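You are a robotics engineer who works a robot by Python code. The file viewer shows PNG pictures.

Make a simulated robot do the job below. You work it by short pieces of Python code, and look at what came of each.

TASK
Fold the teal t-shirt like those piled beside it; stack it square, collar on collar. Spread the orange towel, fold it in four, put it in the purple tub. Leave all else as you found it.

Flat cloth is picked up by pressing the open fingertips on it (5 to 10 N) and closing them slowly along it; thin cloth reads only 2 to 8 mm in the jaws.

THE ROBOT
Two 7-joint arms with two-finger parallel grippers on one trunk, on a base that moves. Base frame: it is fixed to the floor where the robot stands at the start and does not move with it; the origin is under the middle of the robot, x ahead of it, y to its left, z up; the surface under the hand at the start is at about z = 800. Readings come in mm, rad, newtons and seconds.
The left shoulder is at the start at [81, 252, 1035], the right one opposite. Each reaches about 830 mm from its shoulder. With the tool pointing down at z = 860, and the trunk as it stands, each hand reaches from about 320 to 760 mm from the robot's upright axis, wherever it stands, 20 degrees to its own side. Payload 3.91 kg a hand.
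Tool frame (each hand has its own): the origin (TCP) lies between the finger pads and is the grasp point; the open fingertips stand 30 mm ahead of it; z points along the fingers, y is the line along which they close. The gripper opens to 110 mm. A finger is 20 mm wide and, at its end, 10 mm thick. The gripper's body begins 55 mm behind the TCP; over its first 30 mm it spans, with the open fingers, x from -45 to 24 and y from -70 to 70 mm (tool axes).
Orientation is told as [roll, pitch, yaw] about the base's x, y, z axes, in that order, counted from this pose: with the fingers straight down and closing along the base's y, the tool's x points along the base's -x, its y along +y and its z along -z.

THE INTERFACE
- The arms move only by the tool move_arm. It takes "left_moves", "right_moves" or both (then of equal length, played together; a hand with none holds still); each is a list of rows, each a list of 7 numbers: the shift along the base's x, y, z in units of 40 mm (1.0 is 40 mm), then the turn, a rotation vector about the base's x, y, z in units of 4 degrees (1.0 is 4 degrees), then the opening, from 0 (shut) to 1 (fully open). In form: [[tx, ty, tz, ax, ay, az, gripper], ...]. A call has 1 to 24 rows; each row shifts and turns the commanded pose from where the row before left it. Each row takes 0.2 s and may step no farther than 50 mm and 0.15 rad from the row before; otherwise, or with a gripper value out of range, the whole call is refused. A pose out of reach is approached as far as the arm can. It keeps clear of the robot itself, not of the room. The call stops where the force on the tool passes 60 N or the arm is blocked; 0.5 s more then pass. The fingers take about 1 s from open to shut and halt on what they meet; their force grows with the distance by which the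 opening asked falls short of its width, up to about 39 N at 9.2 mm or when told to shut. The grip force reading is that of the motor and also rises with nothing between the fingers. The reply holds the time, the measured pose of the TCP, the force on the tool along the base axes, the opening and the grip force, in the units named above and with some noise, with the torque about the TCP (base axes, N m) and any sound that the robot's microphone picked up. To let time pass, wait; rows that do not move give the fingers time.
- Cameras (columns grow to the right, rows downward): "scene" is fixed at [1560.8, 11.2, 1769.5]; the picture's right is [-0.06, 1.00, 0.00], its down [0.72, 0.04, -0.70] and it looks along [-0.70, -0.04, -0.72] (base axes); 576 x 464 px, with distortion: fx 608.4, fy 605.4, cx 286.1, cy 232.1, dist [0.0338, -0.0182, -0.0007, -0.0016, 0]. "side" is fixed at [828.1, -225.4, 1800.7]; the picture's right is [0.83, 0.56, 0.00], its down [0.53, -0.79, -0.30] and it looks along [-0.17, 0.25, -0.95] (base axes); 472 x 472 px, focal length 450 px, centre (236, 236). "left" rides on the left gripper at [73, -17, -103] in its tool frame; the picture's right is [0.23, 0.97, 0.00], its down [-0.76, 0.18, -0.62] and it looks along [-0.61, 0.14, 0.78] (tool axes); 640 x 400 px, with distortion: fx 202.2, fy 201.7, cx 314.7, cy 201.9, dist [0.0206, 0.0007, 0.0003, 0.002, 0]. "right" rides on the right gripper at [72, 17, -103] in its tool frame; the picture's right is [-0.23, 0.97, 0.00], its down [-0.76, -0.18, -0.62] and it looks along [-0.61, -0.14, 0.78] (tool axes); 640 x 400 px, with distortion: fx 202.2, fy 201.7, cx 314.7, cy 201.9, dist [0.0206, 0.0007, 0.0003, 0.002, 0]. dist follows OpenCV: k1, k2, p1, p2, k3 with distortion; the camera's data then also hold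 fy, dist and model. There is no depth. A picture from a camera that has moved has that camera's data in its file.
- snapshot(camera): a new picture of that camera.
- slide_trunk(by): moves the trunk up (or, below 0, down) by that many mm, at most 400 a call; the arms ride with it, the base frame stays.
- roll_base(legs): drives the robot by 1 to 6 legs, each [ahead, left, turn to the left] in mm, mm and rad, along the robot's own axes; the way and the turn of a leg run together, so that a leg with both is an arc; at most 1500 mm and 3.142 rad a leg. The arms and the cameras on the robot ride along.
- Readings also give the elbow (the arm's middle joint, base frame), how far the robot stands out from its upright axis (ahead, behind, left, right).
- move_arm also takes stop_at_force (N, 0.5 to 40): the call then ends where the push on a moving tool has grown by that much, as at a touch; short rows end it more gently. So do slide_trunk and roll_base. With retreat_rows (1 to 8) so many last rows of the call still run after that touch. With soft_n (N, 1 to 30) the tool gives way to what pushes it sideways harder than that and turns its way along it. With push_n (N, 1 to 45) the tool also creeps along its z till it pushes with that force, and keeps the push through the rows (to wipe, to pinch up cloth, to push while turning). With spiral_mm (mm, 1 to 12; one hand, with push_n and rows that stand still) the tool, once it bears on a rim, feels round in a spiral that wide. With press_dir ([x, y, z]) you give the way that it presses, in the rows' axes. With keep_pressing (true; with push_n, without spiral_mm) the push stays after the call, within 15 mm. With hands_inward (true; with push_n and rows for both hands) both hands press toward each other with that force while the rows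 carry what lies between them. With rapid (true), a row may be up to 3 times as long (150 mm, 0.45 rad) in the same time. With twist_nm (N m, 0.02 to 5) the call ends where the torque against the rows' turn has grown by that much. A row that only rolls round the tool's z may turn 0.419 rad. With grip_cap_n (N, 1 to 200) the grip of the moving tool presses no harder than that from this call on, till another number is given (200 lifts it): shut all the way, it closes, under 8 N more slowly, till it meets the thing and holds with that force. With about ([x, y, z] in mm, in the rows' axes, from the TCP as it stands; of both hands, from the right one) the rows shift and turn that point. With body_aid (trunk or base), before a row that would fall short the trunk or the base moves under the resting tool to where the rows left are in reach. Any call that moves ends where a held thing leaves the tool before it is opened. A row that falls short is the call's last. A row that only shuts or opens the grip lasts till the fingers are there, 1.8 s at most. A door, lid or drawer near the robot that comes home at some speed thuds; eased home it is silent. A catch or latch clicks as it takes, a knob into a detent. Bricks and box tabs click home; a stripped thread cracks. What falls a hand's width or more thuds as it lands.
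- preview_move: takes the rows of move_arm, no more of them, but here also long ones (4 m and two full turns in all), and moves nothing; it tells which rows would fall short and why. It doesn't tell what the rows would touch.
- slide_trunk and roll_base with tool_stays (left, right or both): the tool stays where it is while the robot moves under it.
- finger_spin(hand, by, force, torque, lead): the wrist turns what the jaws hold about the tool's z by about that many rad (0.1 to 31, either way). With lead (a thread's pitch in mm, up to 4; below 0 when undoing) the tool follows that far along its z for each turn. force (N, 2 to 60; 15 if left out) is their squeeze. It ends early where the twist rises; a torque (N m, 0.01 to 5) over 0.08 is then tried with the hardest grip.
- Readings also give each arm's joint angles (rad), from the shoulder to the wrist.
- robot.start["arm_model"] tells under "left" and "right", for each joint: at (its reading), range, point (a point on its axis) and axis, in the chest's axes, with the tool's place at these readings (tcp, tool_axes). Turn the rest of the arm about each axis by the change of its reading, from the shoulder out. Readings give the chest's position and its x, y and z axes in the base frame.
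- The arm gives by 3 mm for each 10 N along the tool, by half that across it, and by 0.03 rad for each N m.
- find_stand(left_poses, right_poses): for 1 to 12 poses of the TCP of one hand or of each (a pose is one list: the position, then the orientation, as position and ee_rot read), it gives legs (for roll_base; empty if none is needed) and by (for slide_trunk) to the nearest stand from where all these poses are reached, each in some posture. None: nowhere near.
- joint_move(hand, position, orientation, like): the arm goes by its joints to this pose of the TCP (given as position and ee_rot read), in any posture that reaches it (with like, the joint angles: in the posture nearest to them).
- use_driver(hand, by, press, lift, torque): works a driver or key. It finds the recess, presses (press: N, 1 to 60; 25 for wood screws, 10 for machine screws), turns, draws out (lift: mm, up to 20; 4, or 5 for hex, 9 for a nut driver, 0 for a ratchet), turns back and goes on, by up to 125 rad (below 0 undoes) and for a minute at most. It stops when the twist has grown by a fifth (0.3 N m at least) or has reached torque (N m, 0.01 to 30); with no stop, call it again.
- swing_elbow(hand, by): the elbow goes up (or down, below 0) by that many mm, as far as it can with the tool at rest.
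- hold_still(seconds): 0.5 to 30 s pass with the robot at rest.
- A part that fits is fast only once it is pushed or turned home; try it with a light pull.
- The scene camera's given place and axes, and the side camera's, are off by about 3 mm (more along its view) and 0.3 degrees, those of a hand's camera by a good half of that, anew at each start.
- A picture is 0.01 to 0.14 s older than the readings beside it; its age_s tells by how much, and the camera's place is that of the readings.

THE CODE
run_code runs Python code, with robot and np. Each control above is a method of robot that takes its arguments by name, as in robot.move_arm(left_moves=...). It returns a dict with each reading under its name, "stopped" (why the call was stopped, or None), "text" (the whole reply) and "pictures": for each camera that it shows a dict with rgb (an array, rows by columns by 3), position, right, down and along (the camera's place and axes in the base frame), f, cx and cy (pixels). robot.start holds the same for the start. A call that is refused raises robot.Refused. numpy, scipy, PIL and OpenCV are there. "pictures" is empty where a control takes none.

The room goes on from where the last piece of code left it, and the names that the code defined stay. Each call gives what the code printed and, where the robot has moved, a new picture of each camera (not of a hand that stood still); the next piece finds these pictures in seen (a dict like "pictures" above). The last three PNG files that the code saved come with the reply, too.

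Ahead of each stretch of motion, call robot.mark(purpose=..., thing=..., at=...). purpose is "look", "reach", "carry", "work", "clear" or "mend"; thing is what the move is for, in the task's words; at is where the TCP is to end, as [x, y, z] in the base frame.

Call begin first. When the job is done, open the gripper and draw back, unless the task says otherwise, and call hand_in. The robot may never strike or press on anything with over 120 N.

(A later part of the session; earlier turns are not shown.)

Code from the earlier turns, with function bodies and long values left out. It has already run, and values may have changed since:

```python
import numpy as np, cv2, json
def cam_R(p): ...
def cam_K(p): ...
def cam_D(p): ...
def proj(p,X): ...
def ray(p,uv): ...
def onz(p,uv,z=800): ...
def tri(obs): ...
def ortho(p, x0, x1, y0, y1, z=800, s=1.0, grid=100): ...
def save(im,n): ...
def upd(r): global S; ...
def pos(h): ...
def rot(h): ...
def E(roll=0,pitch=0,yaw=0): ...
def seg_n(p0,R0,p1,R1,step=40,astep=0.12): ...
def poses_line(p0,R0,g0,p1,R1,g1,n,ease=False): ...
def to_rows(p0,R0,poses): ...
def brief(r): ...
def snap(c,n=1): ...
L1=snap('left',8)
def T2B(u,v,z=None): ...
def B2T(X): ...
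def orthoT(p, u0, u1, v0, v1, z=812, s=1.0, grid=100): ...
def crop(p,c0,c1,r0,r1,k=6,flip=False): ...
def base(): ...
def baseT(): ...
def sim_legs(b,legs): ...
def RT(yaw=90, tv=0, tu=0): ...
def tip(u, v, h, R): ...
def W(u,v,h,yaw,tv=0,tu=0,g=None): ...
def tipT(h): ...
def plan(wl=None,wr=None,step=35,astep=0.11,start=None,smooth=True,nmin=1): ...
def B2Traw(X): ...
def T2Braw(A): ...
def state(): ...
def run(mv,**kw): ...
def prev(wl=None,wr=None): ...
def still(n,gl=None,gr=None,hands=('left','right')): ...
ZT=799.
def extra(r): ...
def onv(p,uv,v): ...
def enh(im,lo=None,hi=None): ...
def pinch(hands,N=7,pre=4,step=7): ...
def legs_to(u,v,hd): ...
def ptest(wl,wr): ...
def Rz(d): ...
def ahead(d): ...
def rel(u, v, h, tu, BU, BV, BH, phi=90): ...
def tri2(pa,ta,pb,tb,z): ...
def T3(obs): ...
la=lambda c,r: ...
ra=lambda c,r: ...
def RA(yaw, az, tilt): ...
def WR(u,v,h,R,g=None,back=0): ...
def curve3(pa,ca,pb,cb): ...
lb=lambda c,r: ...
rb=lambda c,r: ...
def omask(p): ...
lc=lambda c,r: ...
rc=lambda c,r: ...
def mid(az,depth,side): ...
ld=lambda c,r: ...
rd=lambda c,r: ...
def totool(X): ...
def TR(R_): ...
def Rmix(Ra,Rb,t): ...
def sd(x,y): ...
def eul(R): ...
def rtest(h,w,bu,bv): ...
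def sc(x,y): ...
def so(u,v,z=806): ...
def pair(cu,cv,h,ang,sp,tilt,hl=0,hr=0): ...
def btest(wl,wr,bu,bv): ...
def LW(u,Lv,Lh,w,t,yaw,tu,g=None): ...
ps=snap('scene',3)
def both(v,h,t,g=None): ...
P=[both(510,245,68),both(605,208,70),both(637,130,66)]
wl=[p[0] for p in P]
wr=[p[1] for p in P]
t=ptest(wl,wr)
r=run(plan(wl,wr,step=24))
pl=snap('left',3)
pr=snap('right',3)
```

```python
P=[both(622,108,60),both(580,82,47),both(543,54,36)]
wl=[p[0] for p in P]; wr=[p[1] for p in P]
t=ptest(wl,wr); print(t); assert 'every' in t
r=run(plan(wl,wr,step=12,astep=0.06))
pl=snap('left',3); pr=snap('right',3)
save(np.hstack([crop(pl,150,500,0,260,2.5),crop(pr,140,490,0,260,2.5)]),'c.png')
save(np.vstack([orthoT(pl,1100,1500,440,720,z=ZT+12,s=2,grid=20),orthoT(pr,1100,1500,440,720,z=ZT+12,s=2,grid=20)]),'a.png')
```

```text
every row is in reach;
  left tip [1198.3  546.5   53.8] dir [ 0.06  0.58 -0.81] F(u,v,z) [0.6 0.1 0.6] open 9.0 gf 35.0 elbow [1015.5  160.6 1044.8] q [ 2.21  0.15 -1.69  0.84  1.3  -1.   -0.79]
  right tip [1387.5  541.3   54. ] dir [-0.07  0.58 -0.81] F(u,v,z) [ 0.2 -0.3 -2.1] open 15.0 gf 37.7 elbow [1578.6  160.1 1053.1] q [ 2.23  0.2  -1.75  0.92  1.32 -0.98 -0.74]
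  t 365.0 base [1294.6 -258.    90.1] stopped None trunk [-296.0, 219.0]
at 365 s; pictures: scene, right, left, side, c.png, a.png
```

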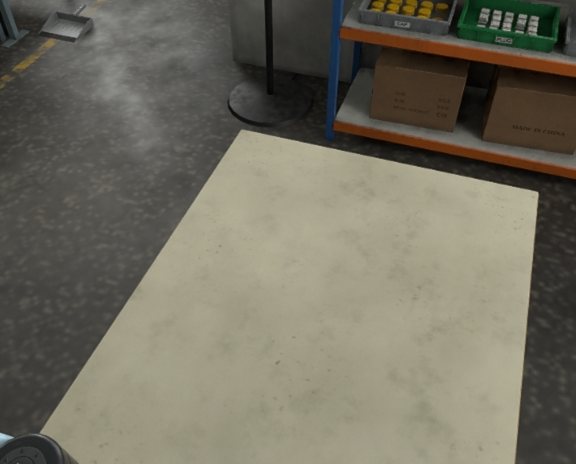

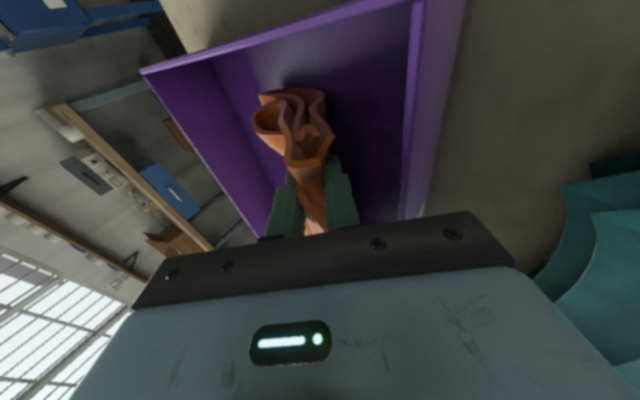

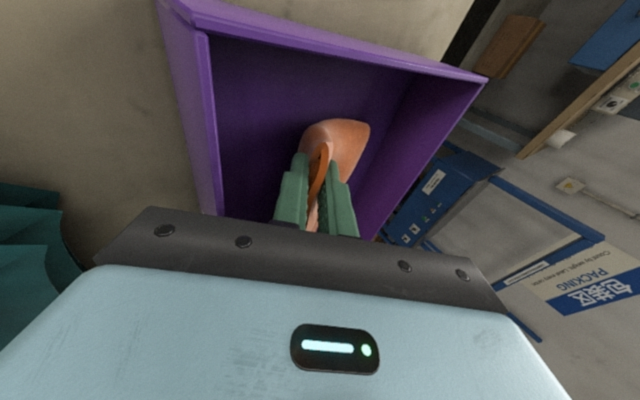

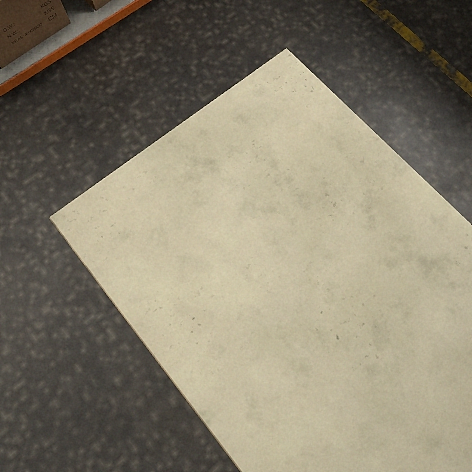

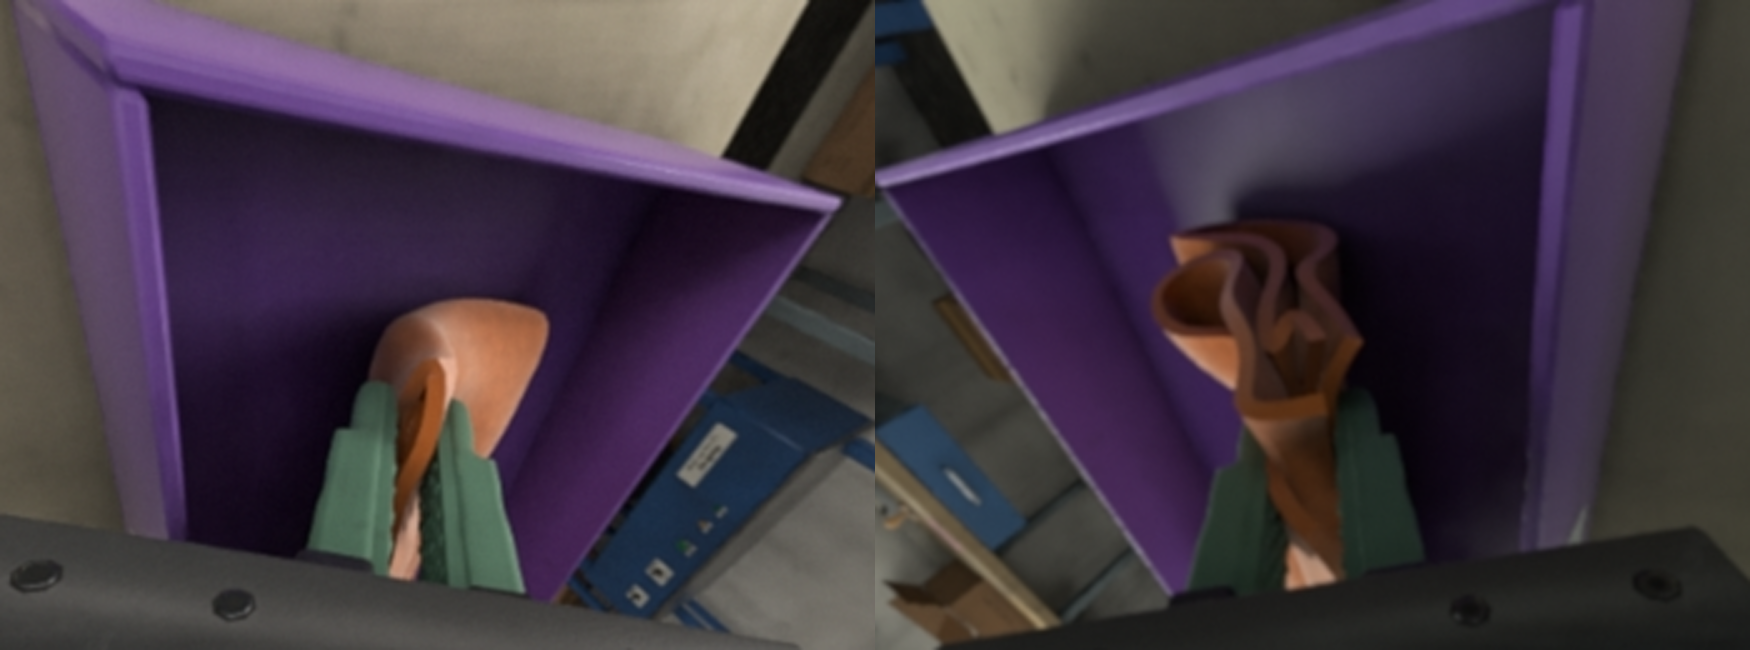

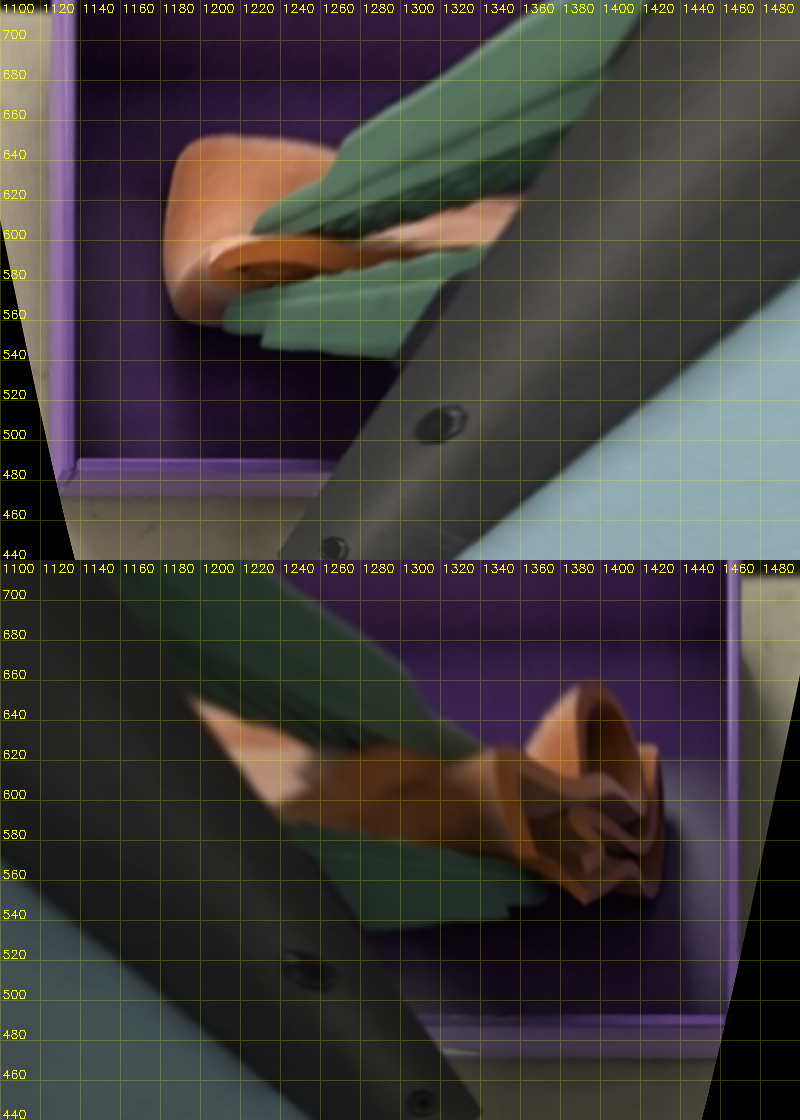

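```python
P=[both(530,42,29)]
P2=[both(520,72,27,0.25),both(505,130,26,0.27),both(470,200,28,0.35)]
wl=[p[0] for p in P]; wr=[p[1] for p in P]; wl2=[p[0] for p in P2]; wr2=[p[1] for p in P2]
t=ptest(wl+wl2,wr+wr2); print(t); assert 'every' in t
r=run(plan(wl,wr,step=6,astep=0.04))
robot.mark(purpose='clear',thing='orange towel in the purple tub',at=[float(x) for x in wr2[-1][0]])
r=run({'left_moves':[[0,0,0,0,0,0,0.22]]*2,'right_moves':[[0,0,0,0,0,0,0.25]]*2})
r=run(plan(wl2,wr2,step=14))
pl=snap('left',3); pr=snap('right',3)
save(np.hstack([crop(pl,150,500,0,260,2.5),crop(pr,140,490,0,260,2.5)]),'c.png')
save(np.vstack([orthoT(pl,1100,1500,440,720,z=ZT+15,s=2,grid=20),orthoT(pr,1100,1500,440,720,z=ZT+15,s=2,grid=20)]),'a.png')
```

```text
every row is in reach;
  left tip [1198.2  532.7   43. ] dir [ 0.07  0.48 -0.87] F(u,v,z) [0.3 0.3 0.1] open 9.0 gf 35.6 elbow [1024.8  161.  1041.9] q [ 2.19  0.13 -1.65  0.76  1.39 -1.09 -0.9 ]
  right tip [1386.9  528.4   42.4] dir [-0.07  0.49 -0.87] F(u,v,z) [ 0.4 -0.1 -1.4] open 15.0 gf 37.6 elbow [1568.   161.2 1051.9] q [ 2.23  0.17 -1.74  0.84  1.45 -1.06 -0.85]
  t 366.3 base [1294.6 -257.9   90.1] stopped None trunk [-296.0, 219.0]
  >> left_mean force: [0.27, -0.14, 0.13]
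  >> right_mean force: [0.15, -0.22, -1.62]
  left tip [1198.1  532.8   41.7] dir [ 0.07  0.48 -0.87] F(u,v,z) [ 0.2 -0.3  0.1] open 24.0 gf 0.4 elbow [1024.8  161.4 1041.1] q [ 2.19  0.13 -1.65  0.76  1.39 -1.09 -0.9 ]
  right tip [1386.7  528.3   42.2] dir [-0.07  0.49 -0.87] F(u,v,z) [ 0.3 -0.2 -1.7] open 27.2 gf 0.0 elbow [1566.8  161.2 1052.1] q [ 2.23  0.17 -1.74  0.84  1.45 -1.06 -0.85]
  t 367.1 base [1294.6 -257.9   90.1] stopped None trunk [-296.0, 219.0]
  left tip [1197.   472.8  200.2] dir [ 0.07  0.47 -0.88] F(u,v,z) [-0.1  0.2  0.1] open 39.2 gf 0.0 elbow [ 983.2  142.3 1131.1] q [ 2.46  0.25 -1.6   1.06  1.5  -1.36 -0.76]
  right tip [1387.5  468.2  199.7] dir [-0.07  0.47 -0.88] F(u,v,z) [ 0.7 -0.3 -1.4] open 38.8 gf 0.0 elbow [1606.1  139.7 1138.9] q [ 2.49  0.28 -1.66  1.1   1.54 -1.34 -0.75]
  t 370.6 base [1294.6 -258.    90.1] stopped None trunk [-296.0, 219.0]
at 371 s; pictures: scene, right, left, side, c.png, a.png
```

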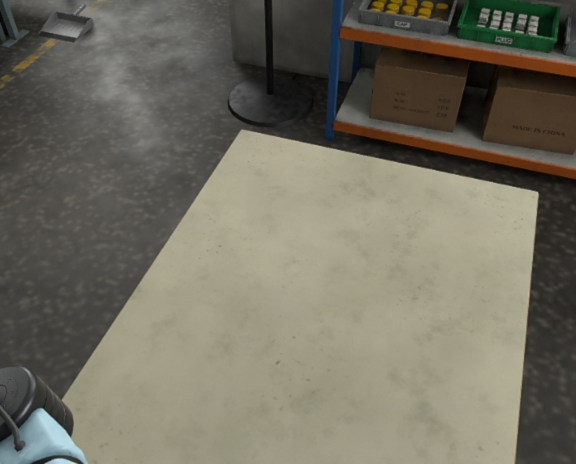

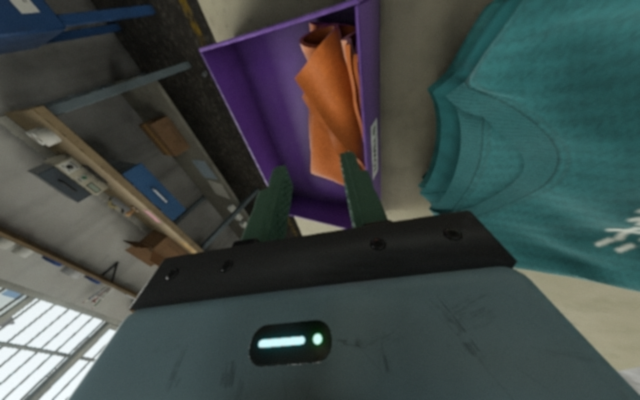

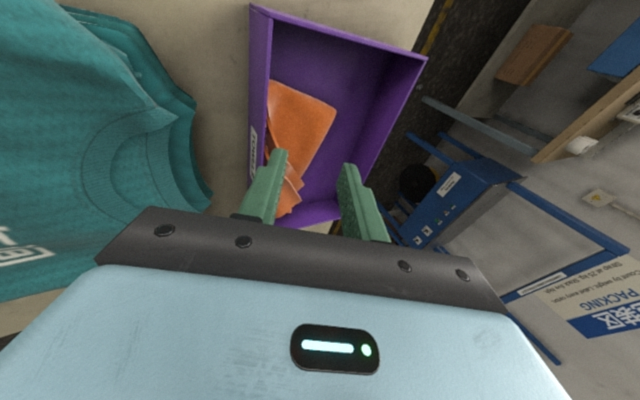

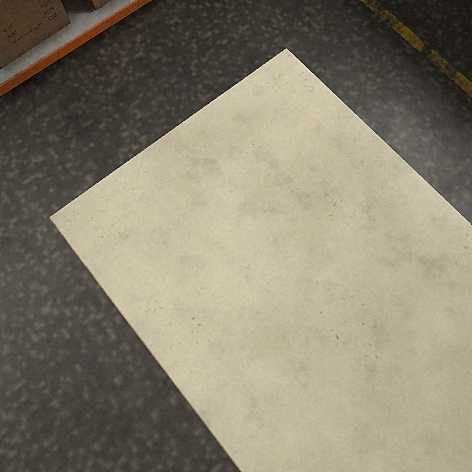

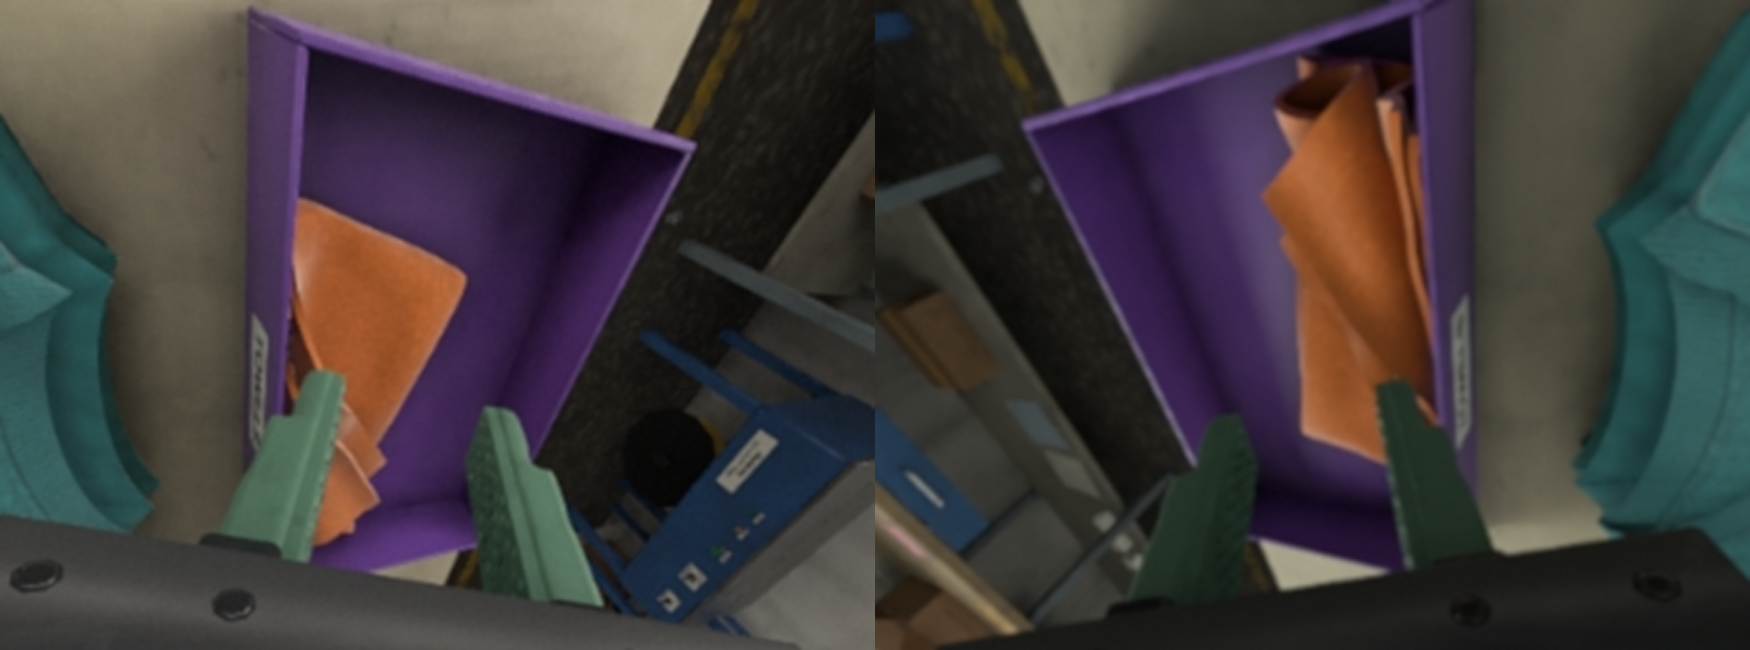

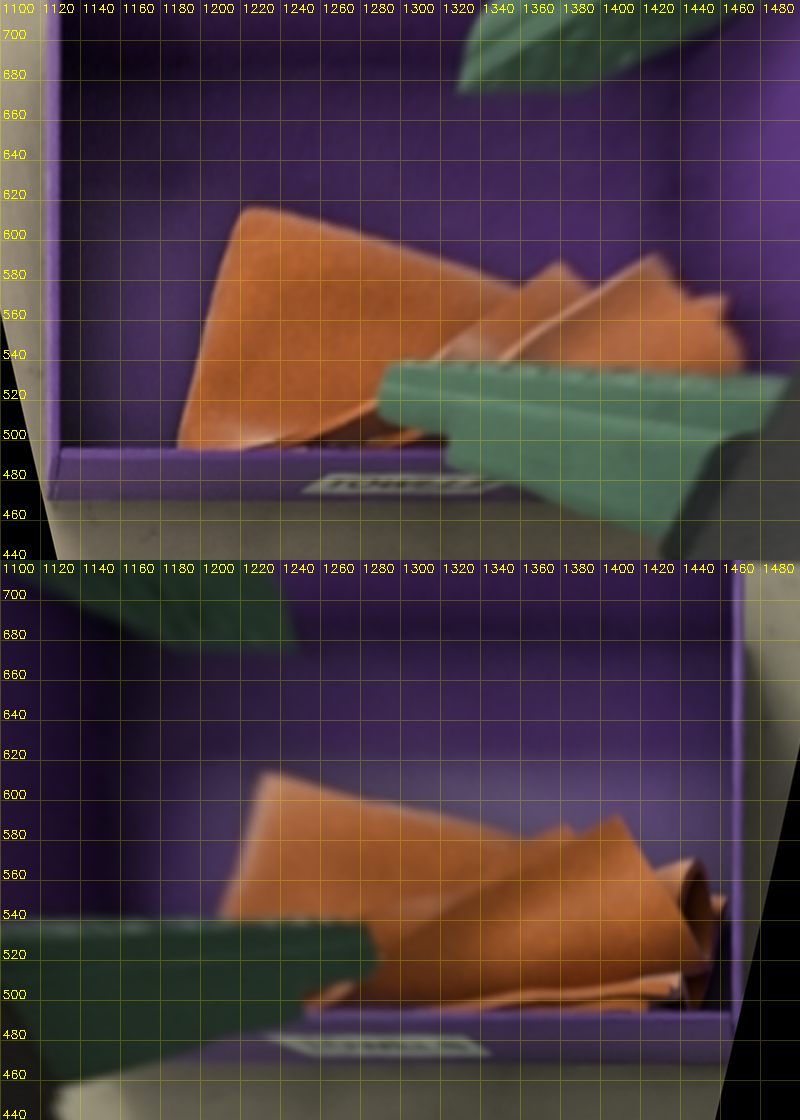

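```python
pl=snap('left',6); pr=snap('right',6); Lm=pl; Rm=pr
save(enh(crop(pr,270,400,0,200,7)),'a.png'); save(enh(crop(pl,240,360,60,240,7)),'b.png')
print(B2T([pl['position']])[0],B2T([pr['position']])[0])
```

```text
[1116.5  397.2 1103.5] [1469.4  393.4 1103.6]
at 371 s; pictures: a.png, b.png
```

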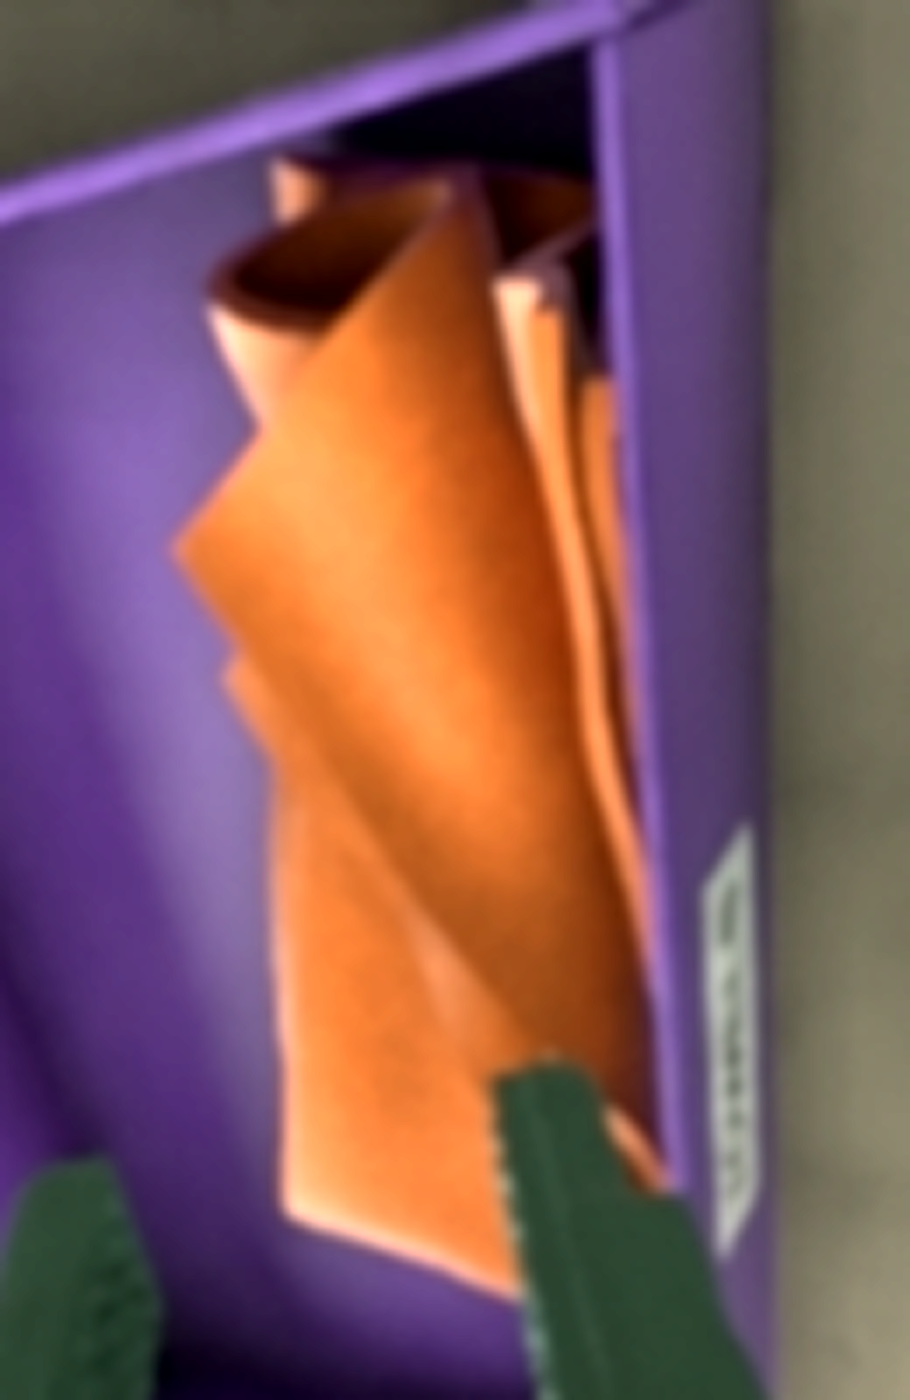

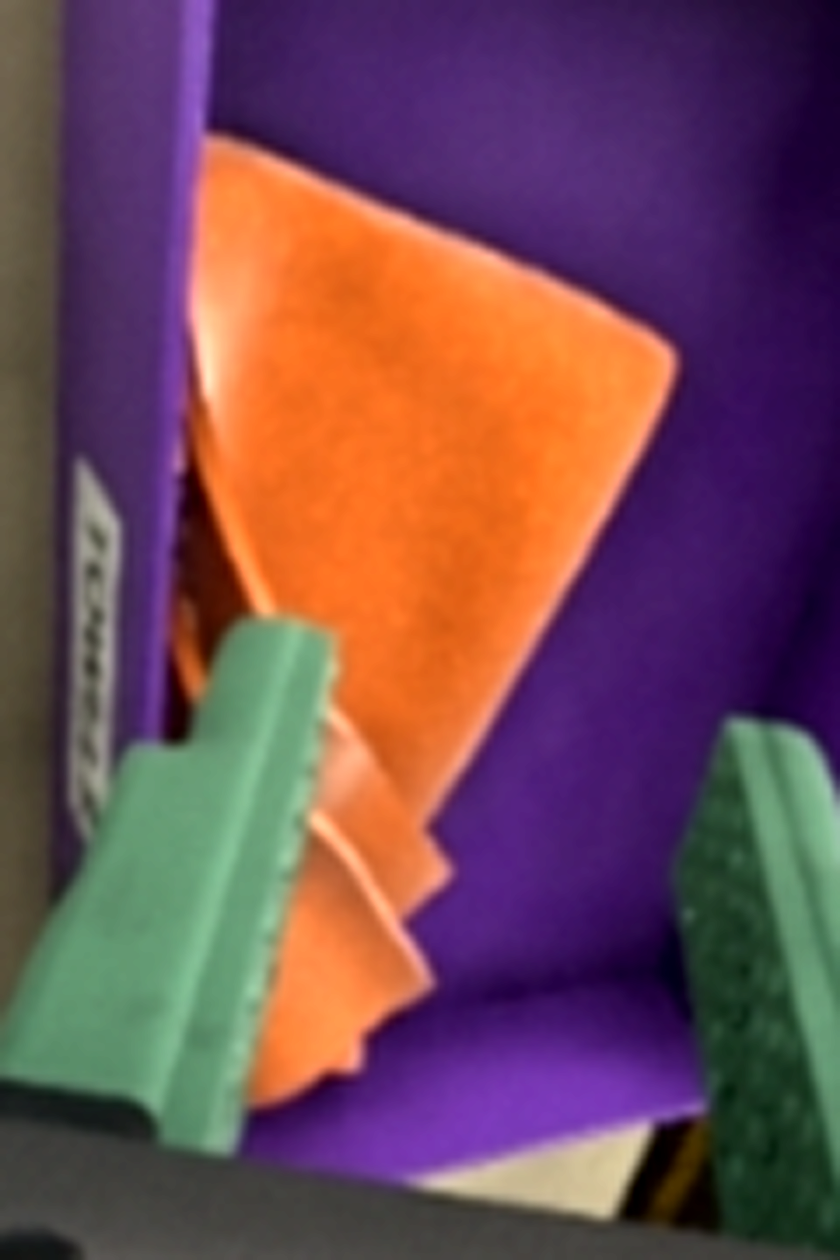

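```python
b=baseT()
l1=legs_to(1680,-300,90.0)[0]
legs=[l1,[0,-471.0,float(np.pi/2)],[65.0,-430.0,0.0]]
print(legs); sim_legs(base(),legs)
ims=[orthoT(q_,1400,3400,-1500,1200,z=0,s=0.3,grid=200) for q_ in (L1,Lm,Rm)]
save(np.hstack(ims),'a.png')
def lc(x,y): return np.array([240+(x+.5)/7-.5,60+(y+.5)/7-.5])
def rc(x,y): return np.array([270+(x+.5)/7-.5,(y+.5)/7-.5])
for n,a,b_ in (('c3',(433,983),(172,548)),('c4',(453,875),(228,678)),('S',(678,355),(285,1215)),('low',(362,1068),(275,160))):
    print(n,T3([(Lm,lc(*a)),(Rm,rc(*b_))]))
```

```text
[[-42.23515927101194, -385.37432448775206, -0.0012203657682132844], [0, -471.0, 1.5707963267948966], [65.0, -430.0, 0.0]]
[1680. -300.] 90.0
[1979.9   -0.2] 180.0
[1914.9  429.8] 180.0
c3 (array([1412.,  584.,   28.]), [[-0.1, -0.0], [-0.1, 0.0]])
c4 (array([1382.,  590.,   12.]), [[-0.6, -0.2], [-0.8, 0.3]])
S (array([1224.,  621.,    7.]), [[-0.4, -0.1], [-0.3, 0.1]])
low (array([1463.,  565.,   10.]), [[-4.1, -0.6], [-7.4, 2.9]])
at 371 s; pictures: a.png
```

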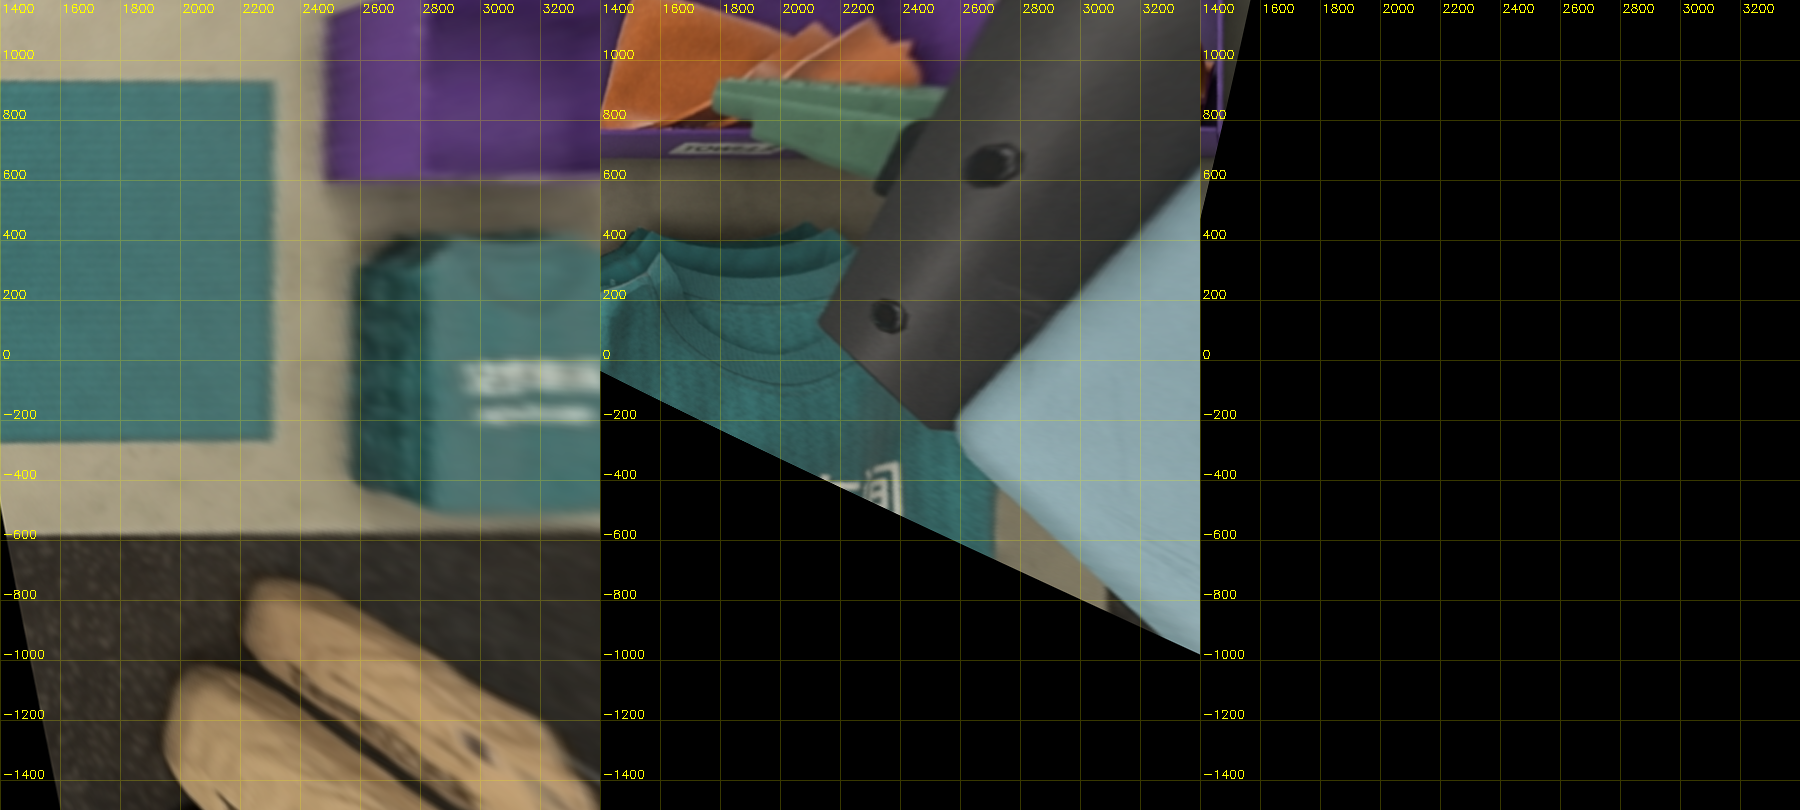

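```python
robot.mark(purpose='mend',thing='orange towel (go to the table end to straighten it in the tub)',at=[float(x) for x in T2B(1285,575,ZT+60)])
r=upd(robot.roll_base(legs=[l1])); extra(r); state()
pl=snap('left',2); pr=snap('right',2)
ims=[orthoT(q_,1400,3000,-800,1400,z=0,s=0.4,grid=200) for q_ in (pl,pr)]
save(np.hstack(ims),'a.png')
```

```text
left tip [1582.9  430.9  200.3] dir [ 0.07  0.47 -0.88] F(u,v,z) [ 0.1 -0.3  0.2] open 39.2 gf 0.1 elbow [1368.7  101.2 1131. ] q [ 2.46  0.25 -1.6   1.05  1.5  -1.37 -0.76]
  right tip [1772.8  425.9  199.8] dir [-0.07  0.47 -0.88] F(u,v,z) [ 0.3  0.1 -1. ] open 38.8 gf 0.1 elbow [1990.8   97.4 1139. ] q [ 2.49  0.28 -1.66  1.1   1.54 -1.34 -0.75]
  t 374.8 base [1674.  -292.2   90.1] stopped None trunk [-296.0, 219.0]
at 375 s; pictures: scene, right, left, side, a.png
```

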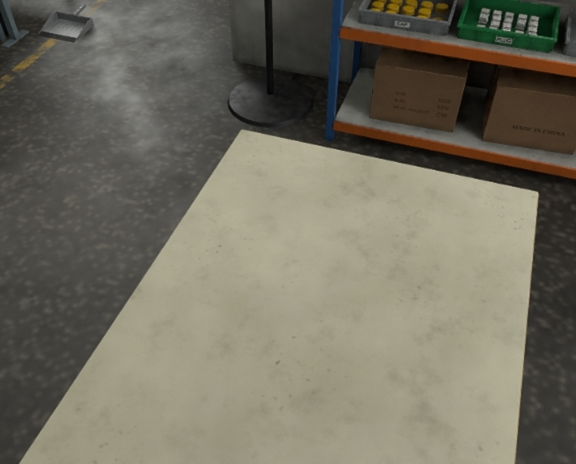

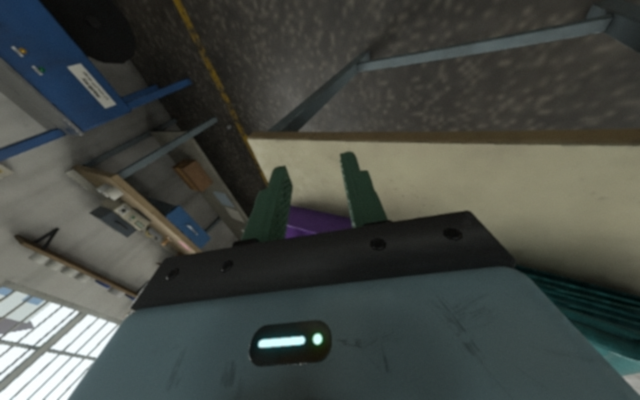

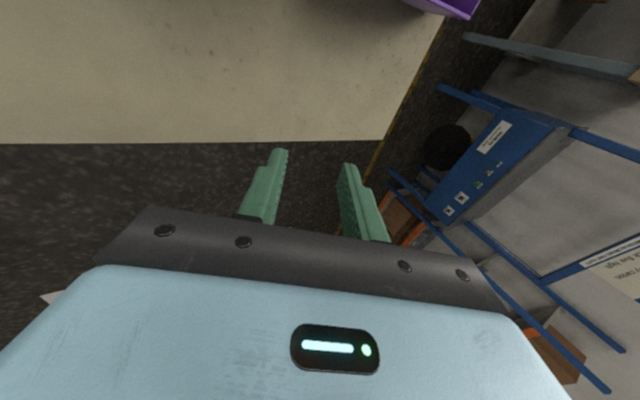

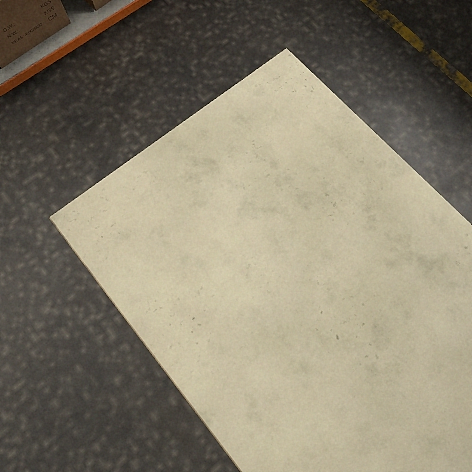

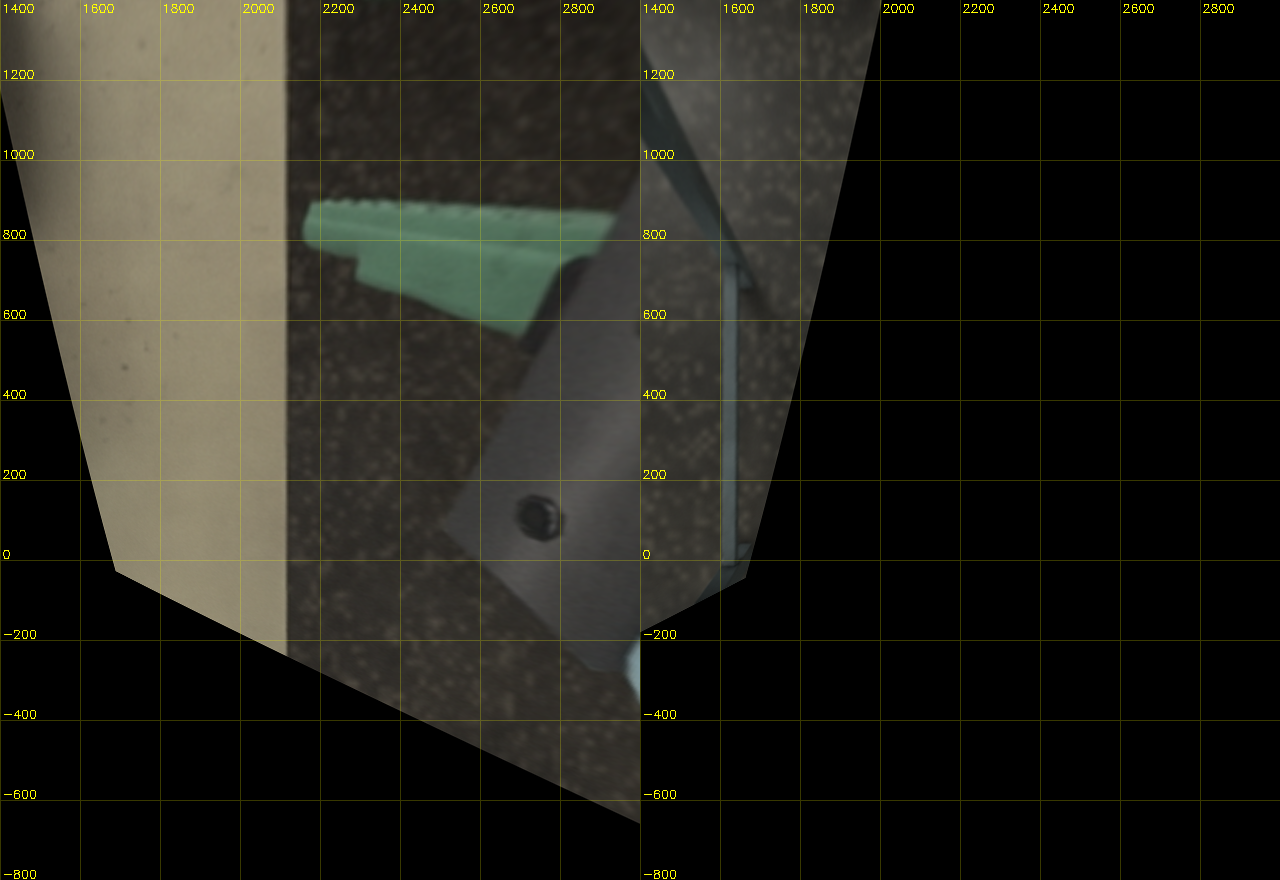

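```python
legs=[[0,-471.0,float(np.pi/2)],[48.0,-410.0,0.0]]
sim_legs(base(),legs)
r=upd(robot.roll_base(legs=legs)); extra(r); state()
pl=snap('left',4); pr=snap('right',4)
save(np.vstack([orthoT(pl,1100,1500,440,720,z=ZT+15,s=2,grid=20),orthoT(pr,1100,1500,440,720,z=ZT+15,s=2,grid=20)]),'a.png')
save(cv2.resize(pr['rgb'],None,fx=2,fy=2,interpolation=cv2.INTER_CUBIC),'b.png')
```

```text
[1973.2    8.3] 180.12721758749393
[1924.3  418.2] 180.12721758749393
  >> cut short: leg 1
  left tip [1205.1  326.1  200.5] dir [-0.47  0.07 -0.88] F(u,v,z) [0.1 0.1 0.2] open 39.2 gf 0.0 elbow [1532.   107.6 1130.9] q [ 2.46  0.25 -1.6   1.05  1.5  -1.37 -0.76]
  right tip [1212.5  515.6  199.9] dir [-0.47 -0.06 -0.88] F(u,v,z) [ 0.4  0.4 -1.6] open 38.8 gf 0.0 elbow [1543.2  729.8 1138.9] q [ 2.49  0.28 -1.66  1.1   1.54 -1.34 -0.75]
  t 383.2 base [1933.1  408.4  179.2] stopped None trunk [-296.0, 219.0]
at 383 s; pictures: scene, right, left, side, a.png, b.png
```

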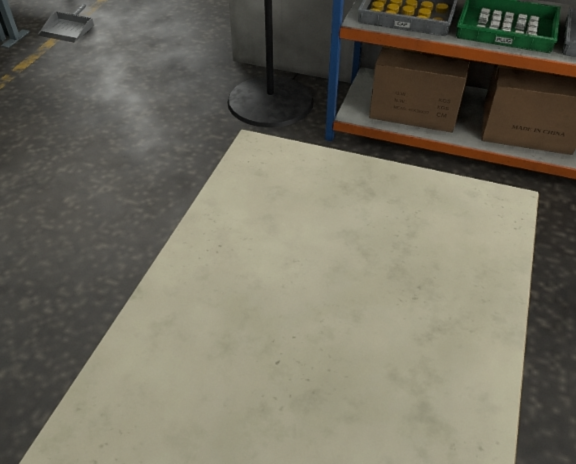

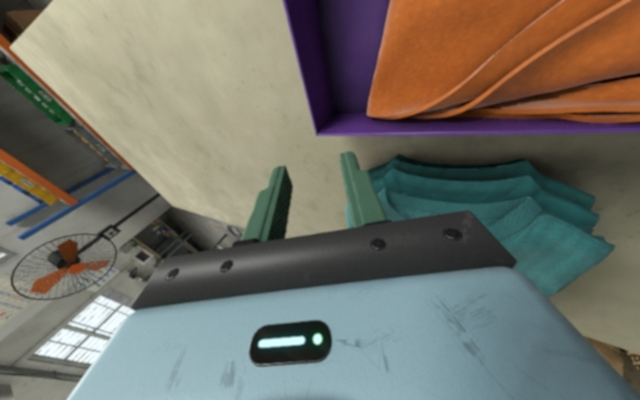

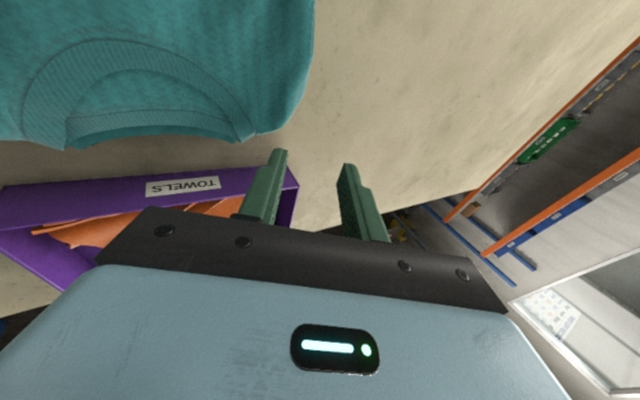

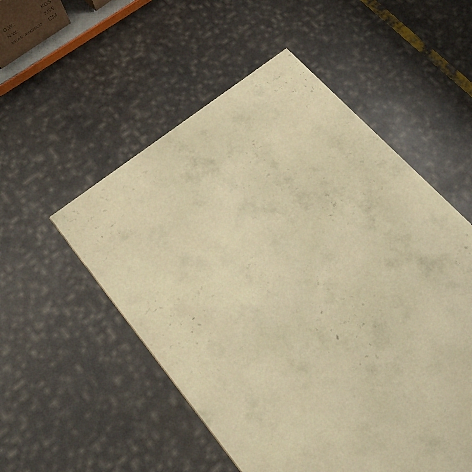

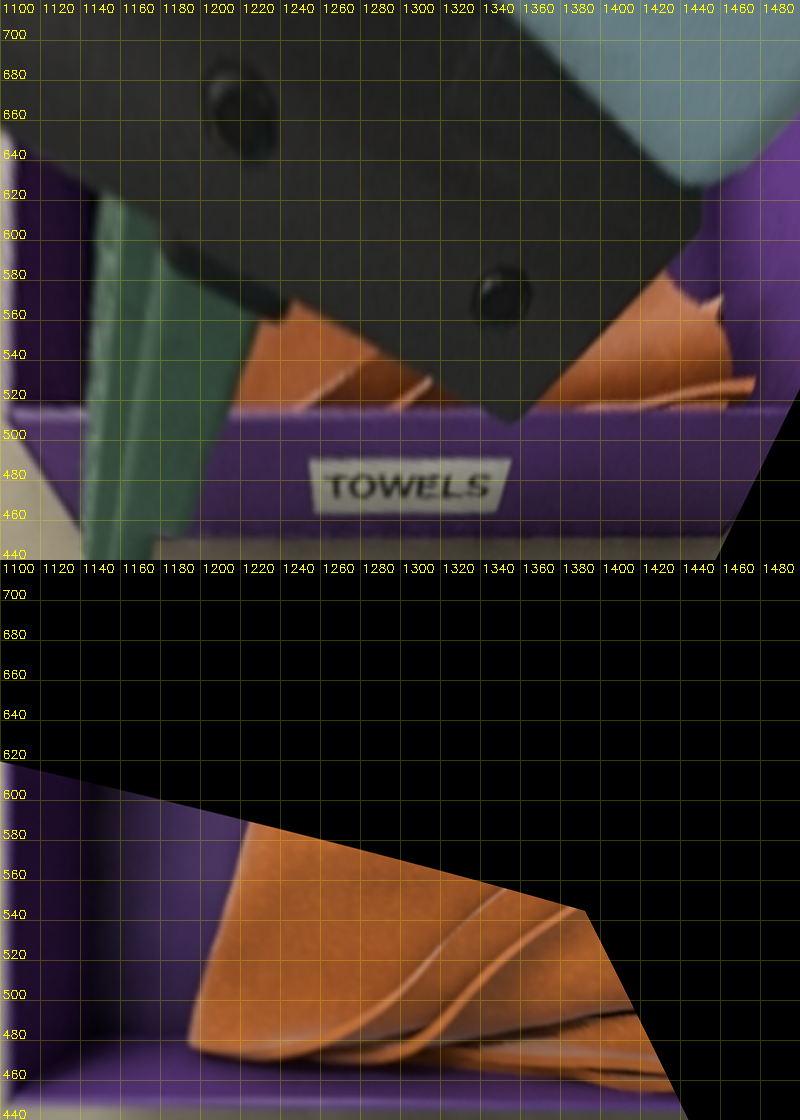

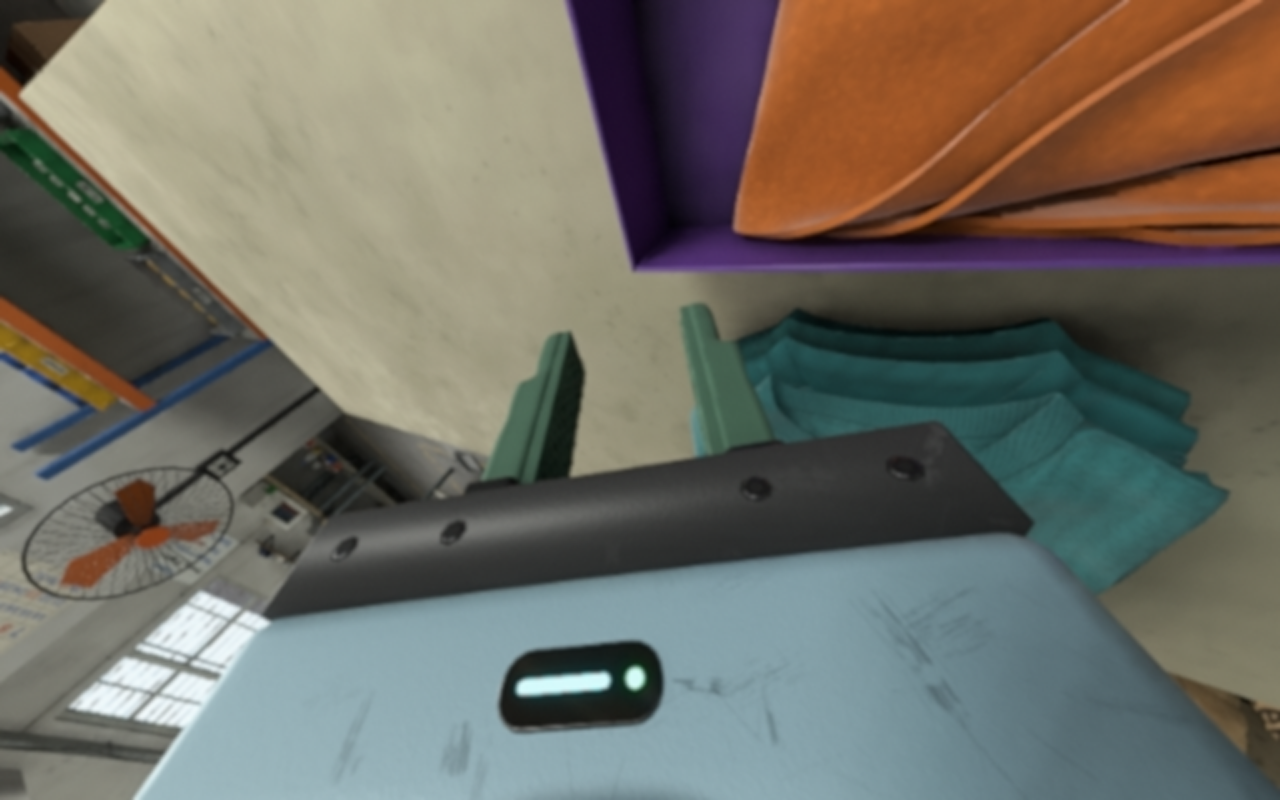

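```python
print(r['text'][:400]); print([l for l in r['text'].split('\n') if 'short' in l or 'sound' in l])
w=[W(1292,590,130,256,0,0,0.72)]
t=ptest(None,w+[W(1288,575,18,254),W(1250,640,18,270)]); print(t)
if 'every' in t:
    r=run(plan(None,w,step=25))
    pr=snap('right',5); Rn=pr
    save(orthoT(pr,1100,1500,440,720,z=ZT+18,s=3,grid=20),'a.png')
    save(cv2.resize(pr['rgb'][:260],None,fx=2.4,fy=2.4,interpolation=cv2.INTER_CUBIC),'b.png')
```

```text
clock: 383.2
left_position: [1533.3, -194.0, 1025.9]
left_ee_rot: [0.489, -0.059, 1.255]
left_wrist_force: [0.1, 0.1, 0.2]
left_wrist_torque: [-0.04, -0.01, 0.0]
left_opening: 39.2
left_grip_force: 0.0
left_joint angles: [2.461, 0.251, -1.6, 1.054, 1.496, -1.367, -0.764]
left_elbow: [1776.0, -487.0, 1130.9]
right_position: [1592.8, -9.7, 1025.4]
right_ee_rot: [-0.487, -0.061, -1.825]
right_wrist_f
['cut short: leg 1']
every row is in reach;
  left tip [1204.9  326.6  200.4] dir [-0.47  0.07 -0.88] F(u,v,z) [0.  0.  0.1] open 39.2 gf 0.2 elbow [1531.8  108.5 1131. ] q [ 2.46  0.25 -1.6   1.05  1.5  -1.37 -0.76]
  right tip [1291.8  590.6  130.5] dir [ 0.  0. -1.] F(u,v,z) [-0.5  0.2  0. ] open 78.8 gf 0.1 elbow [1545.   763.4 1113. ] q [ 2.42  0.39 -1.68  1.09  1.79 -1.67 -0.63]
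  t 384.8 base [1933.1  408.7  179.2] stopped None trunk [-296.0, 219.0]
at 385 s; pictures: scene, right, side, a.png, b.png
```

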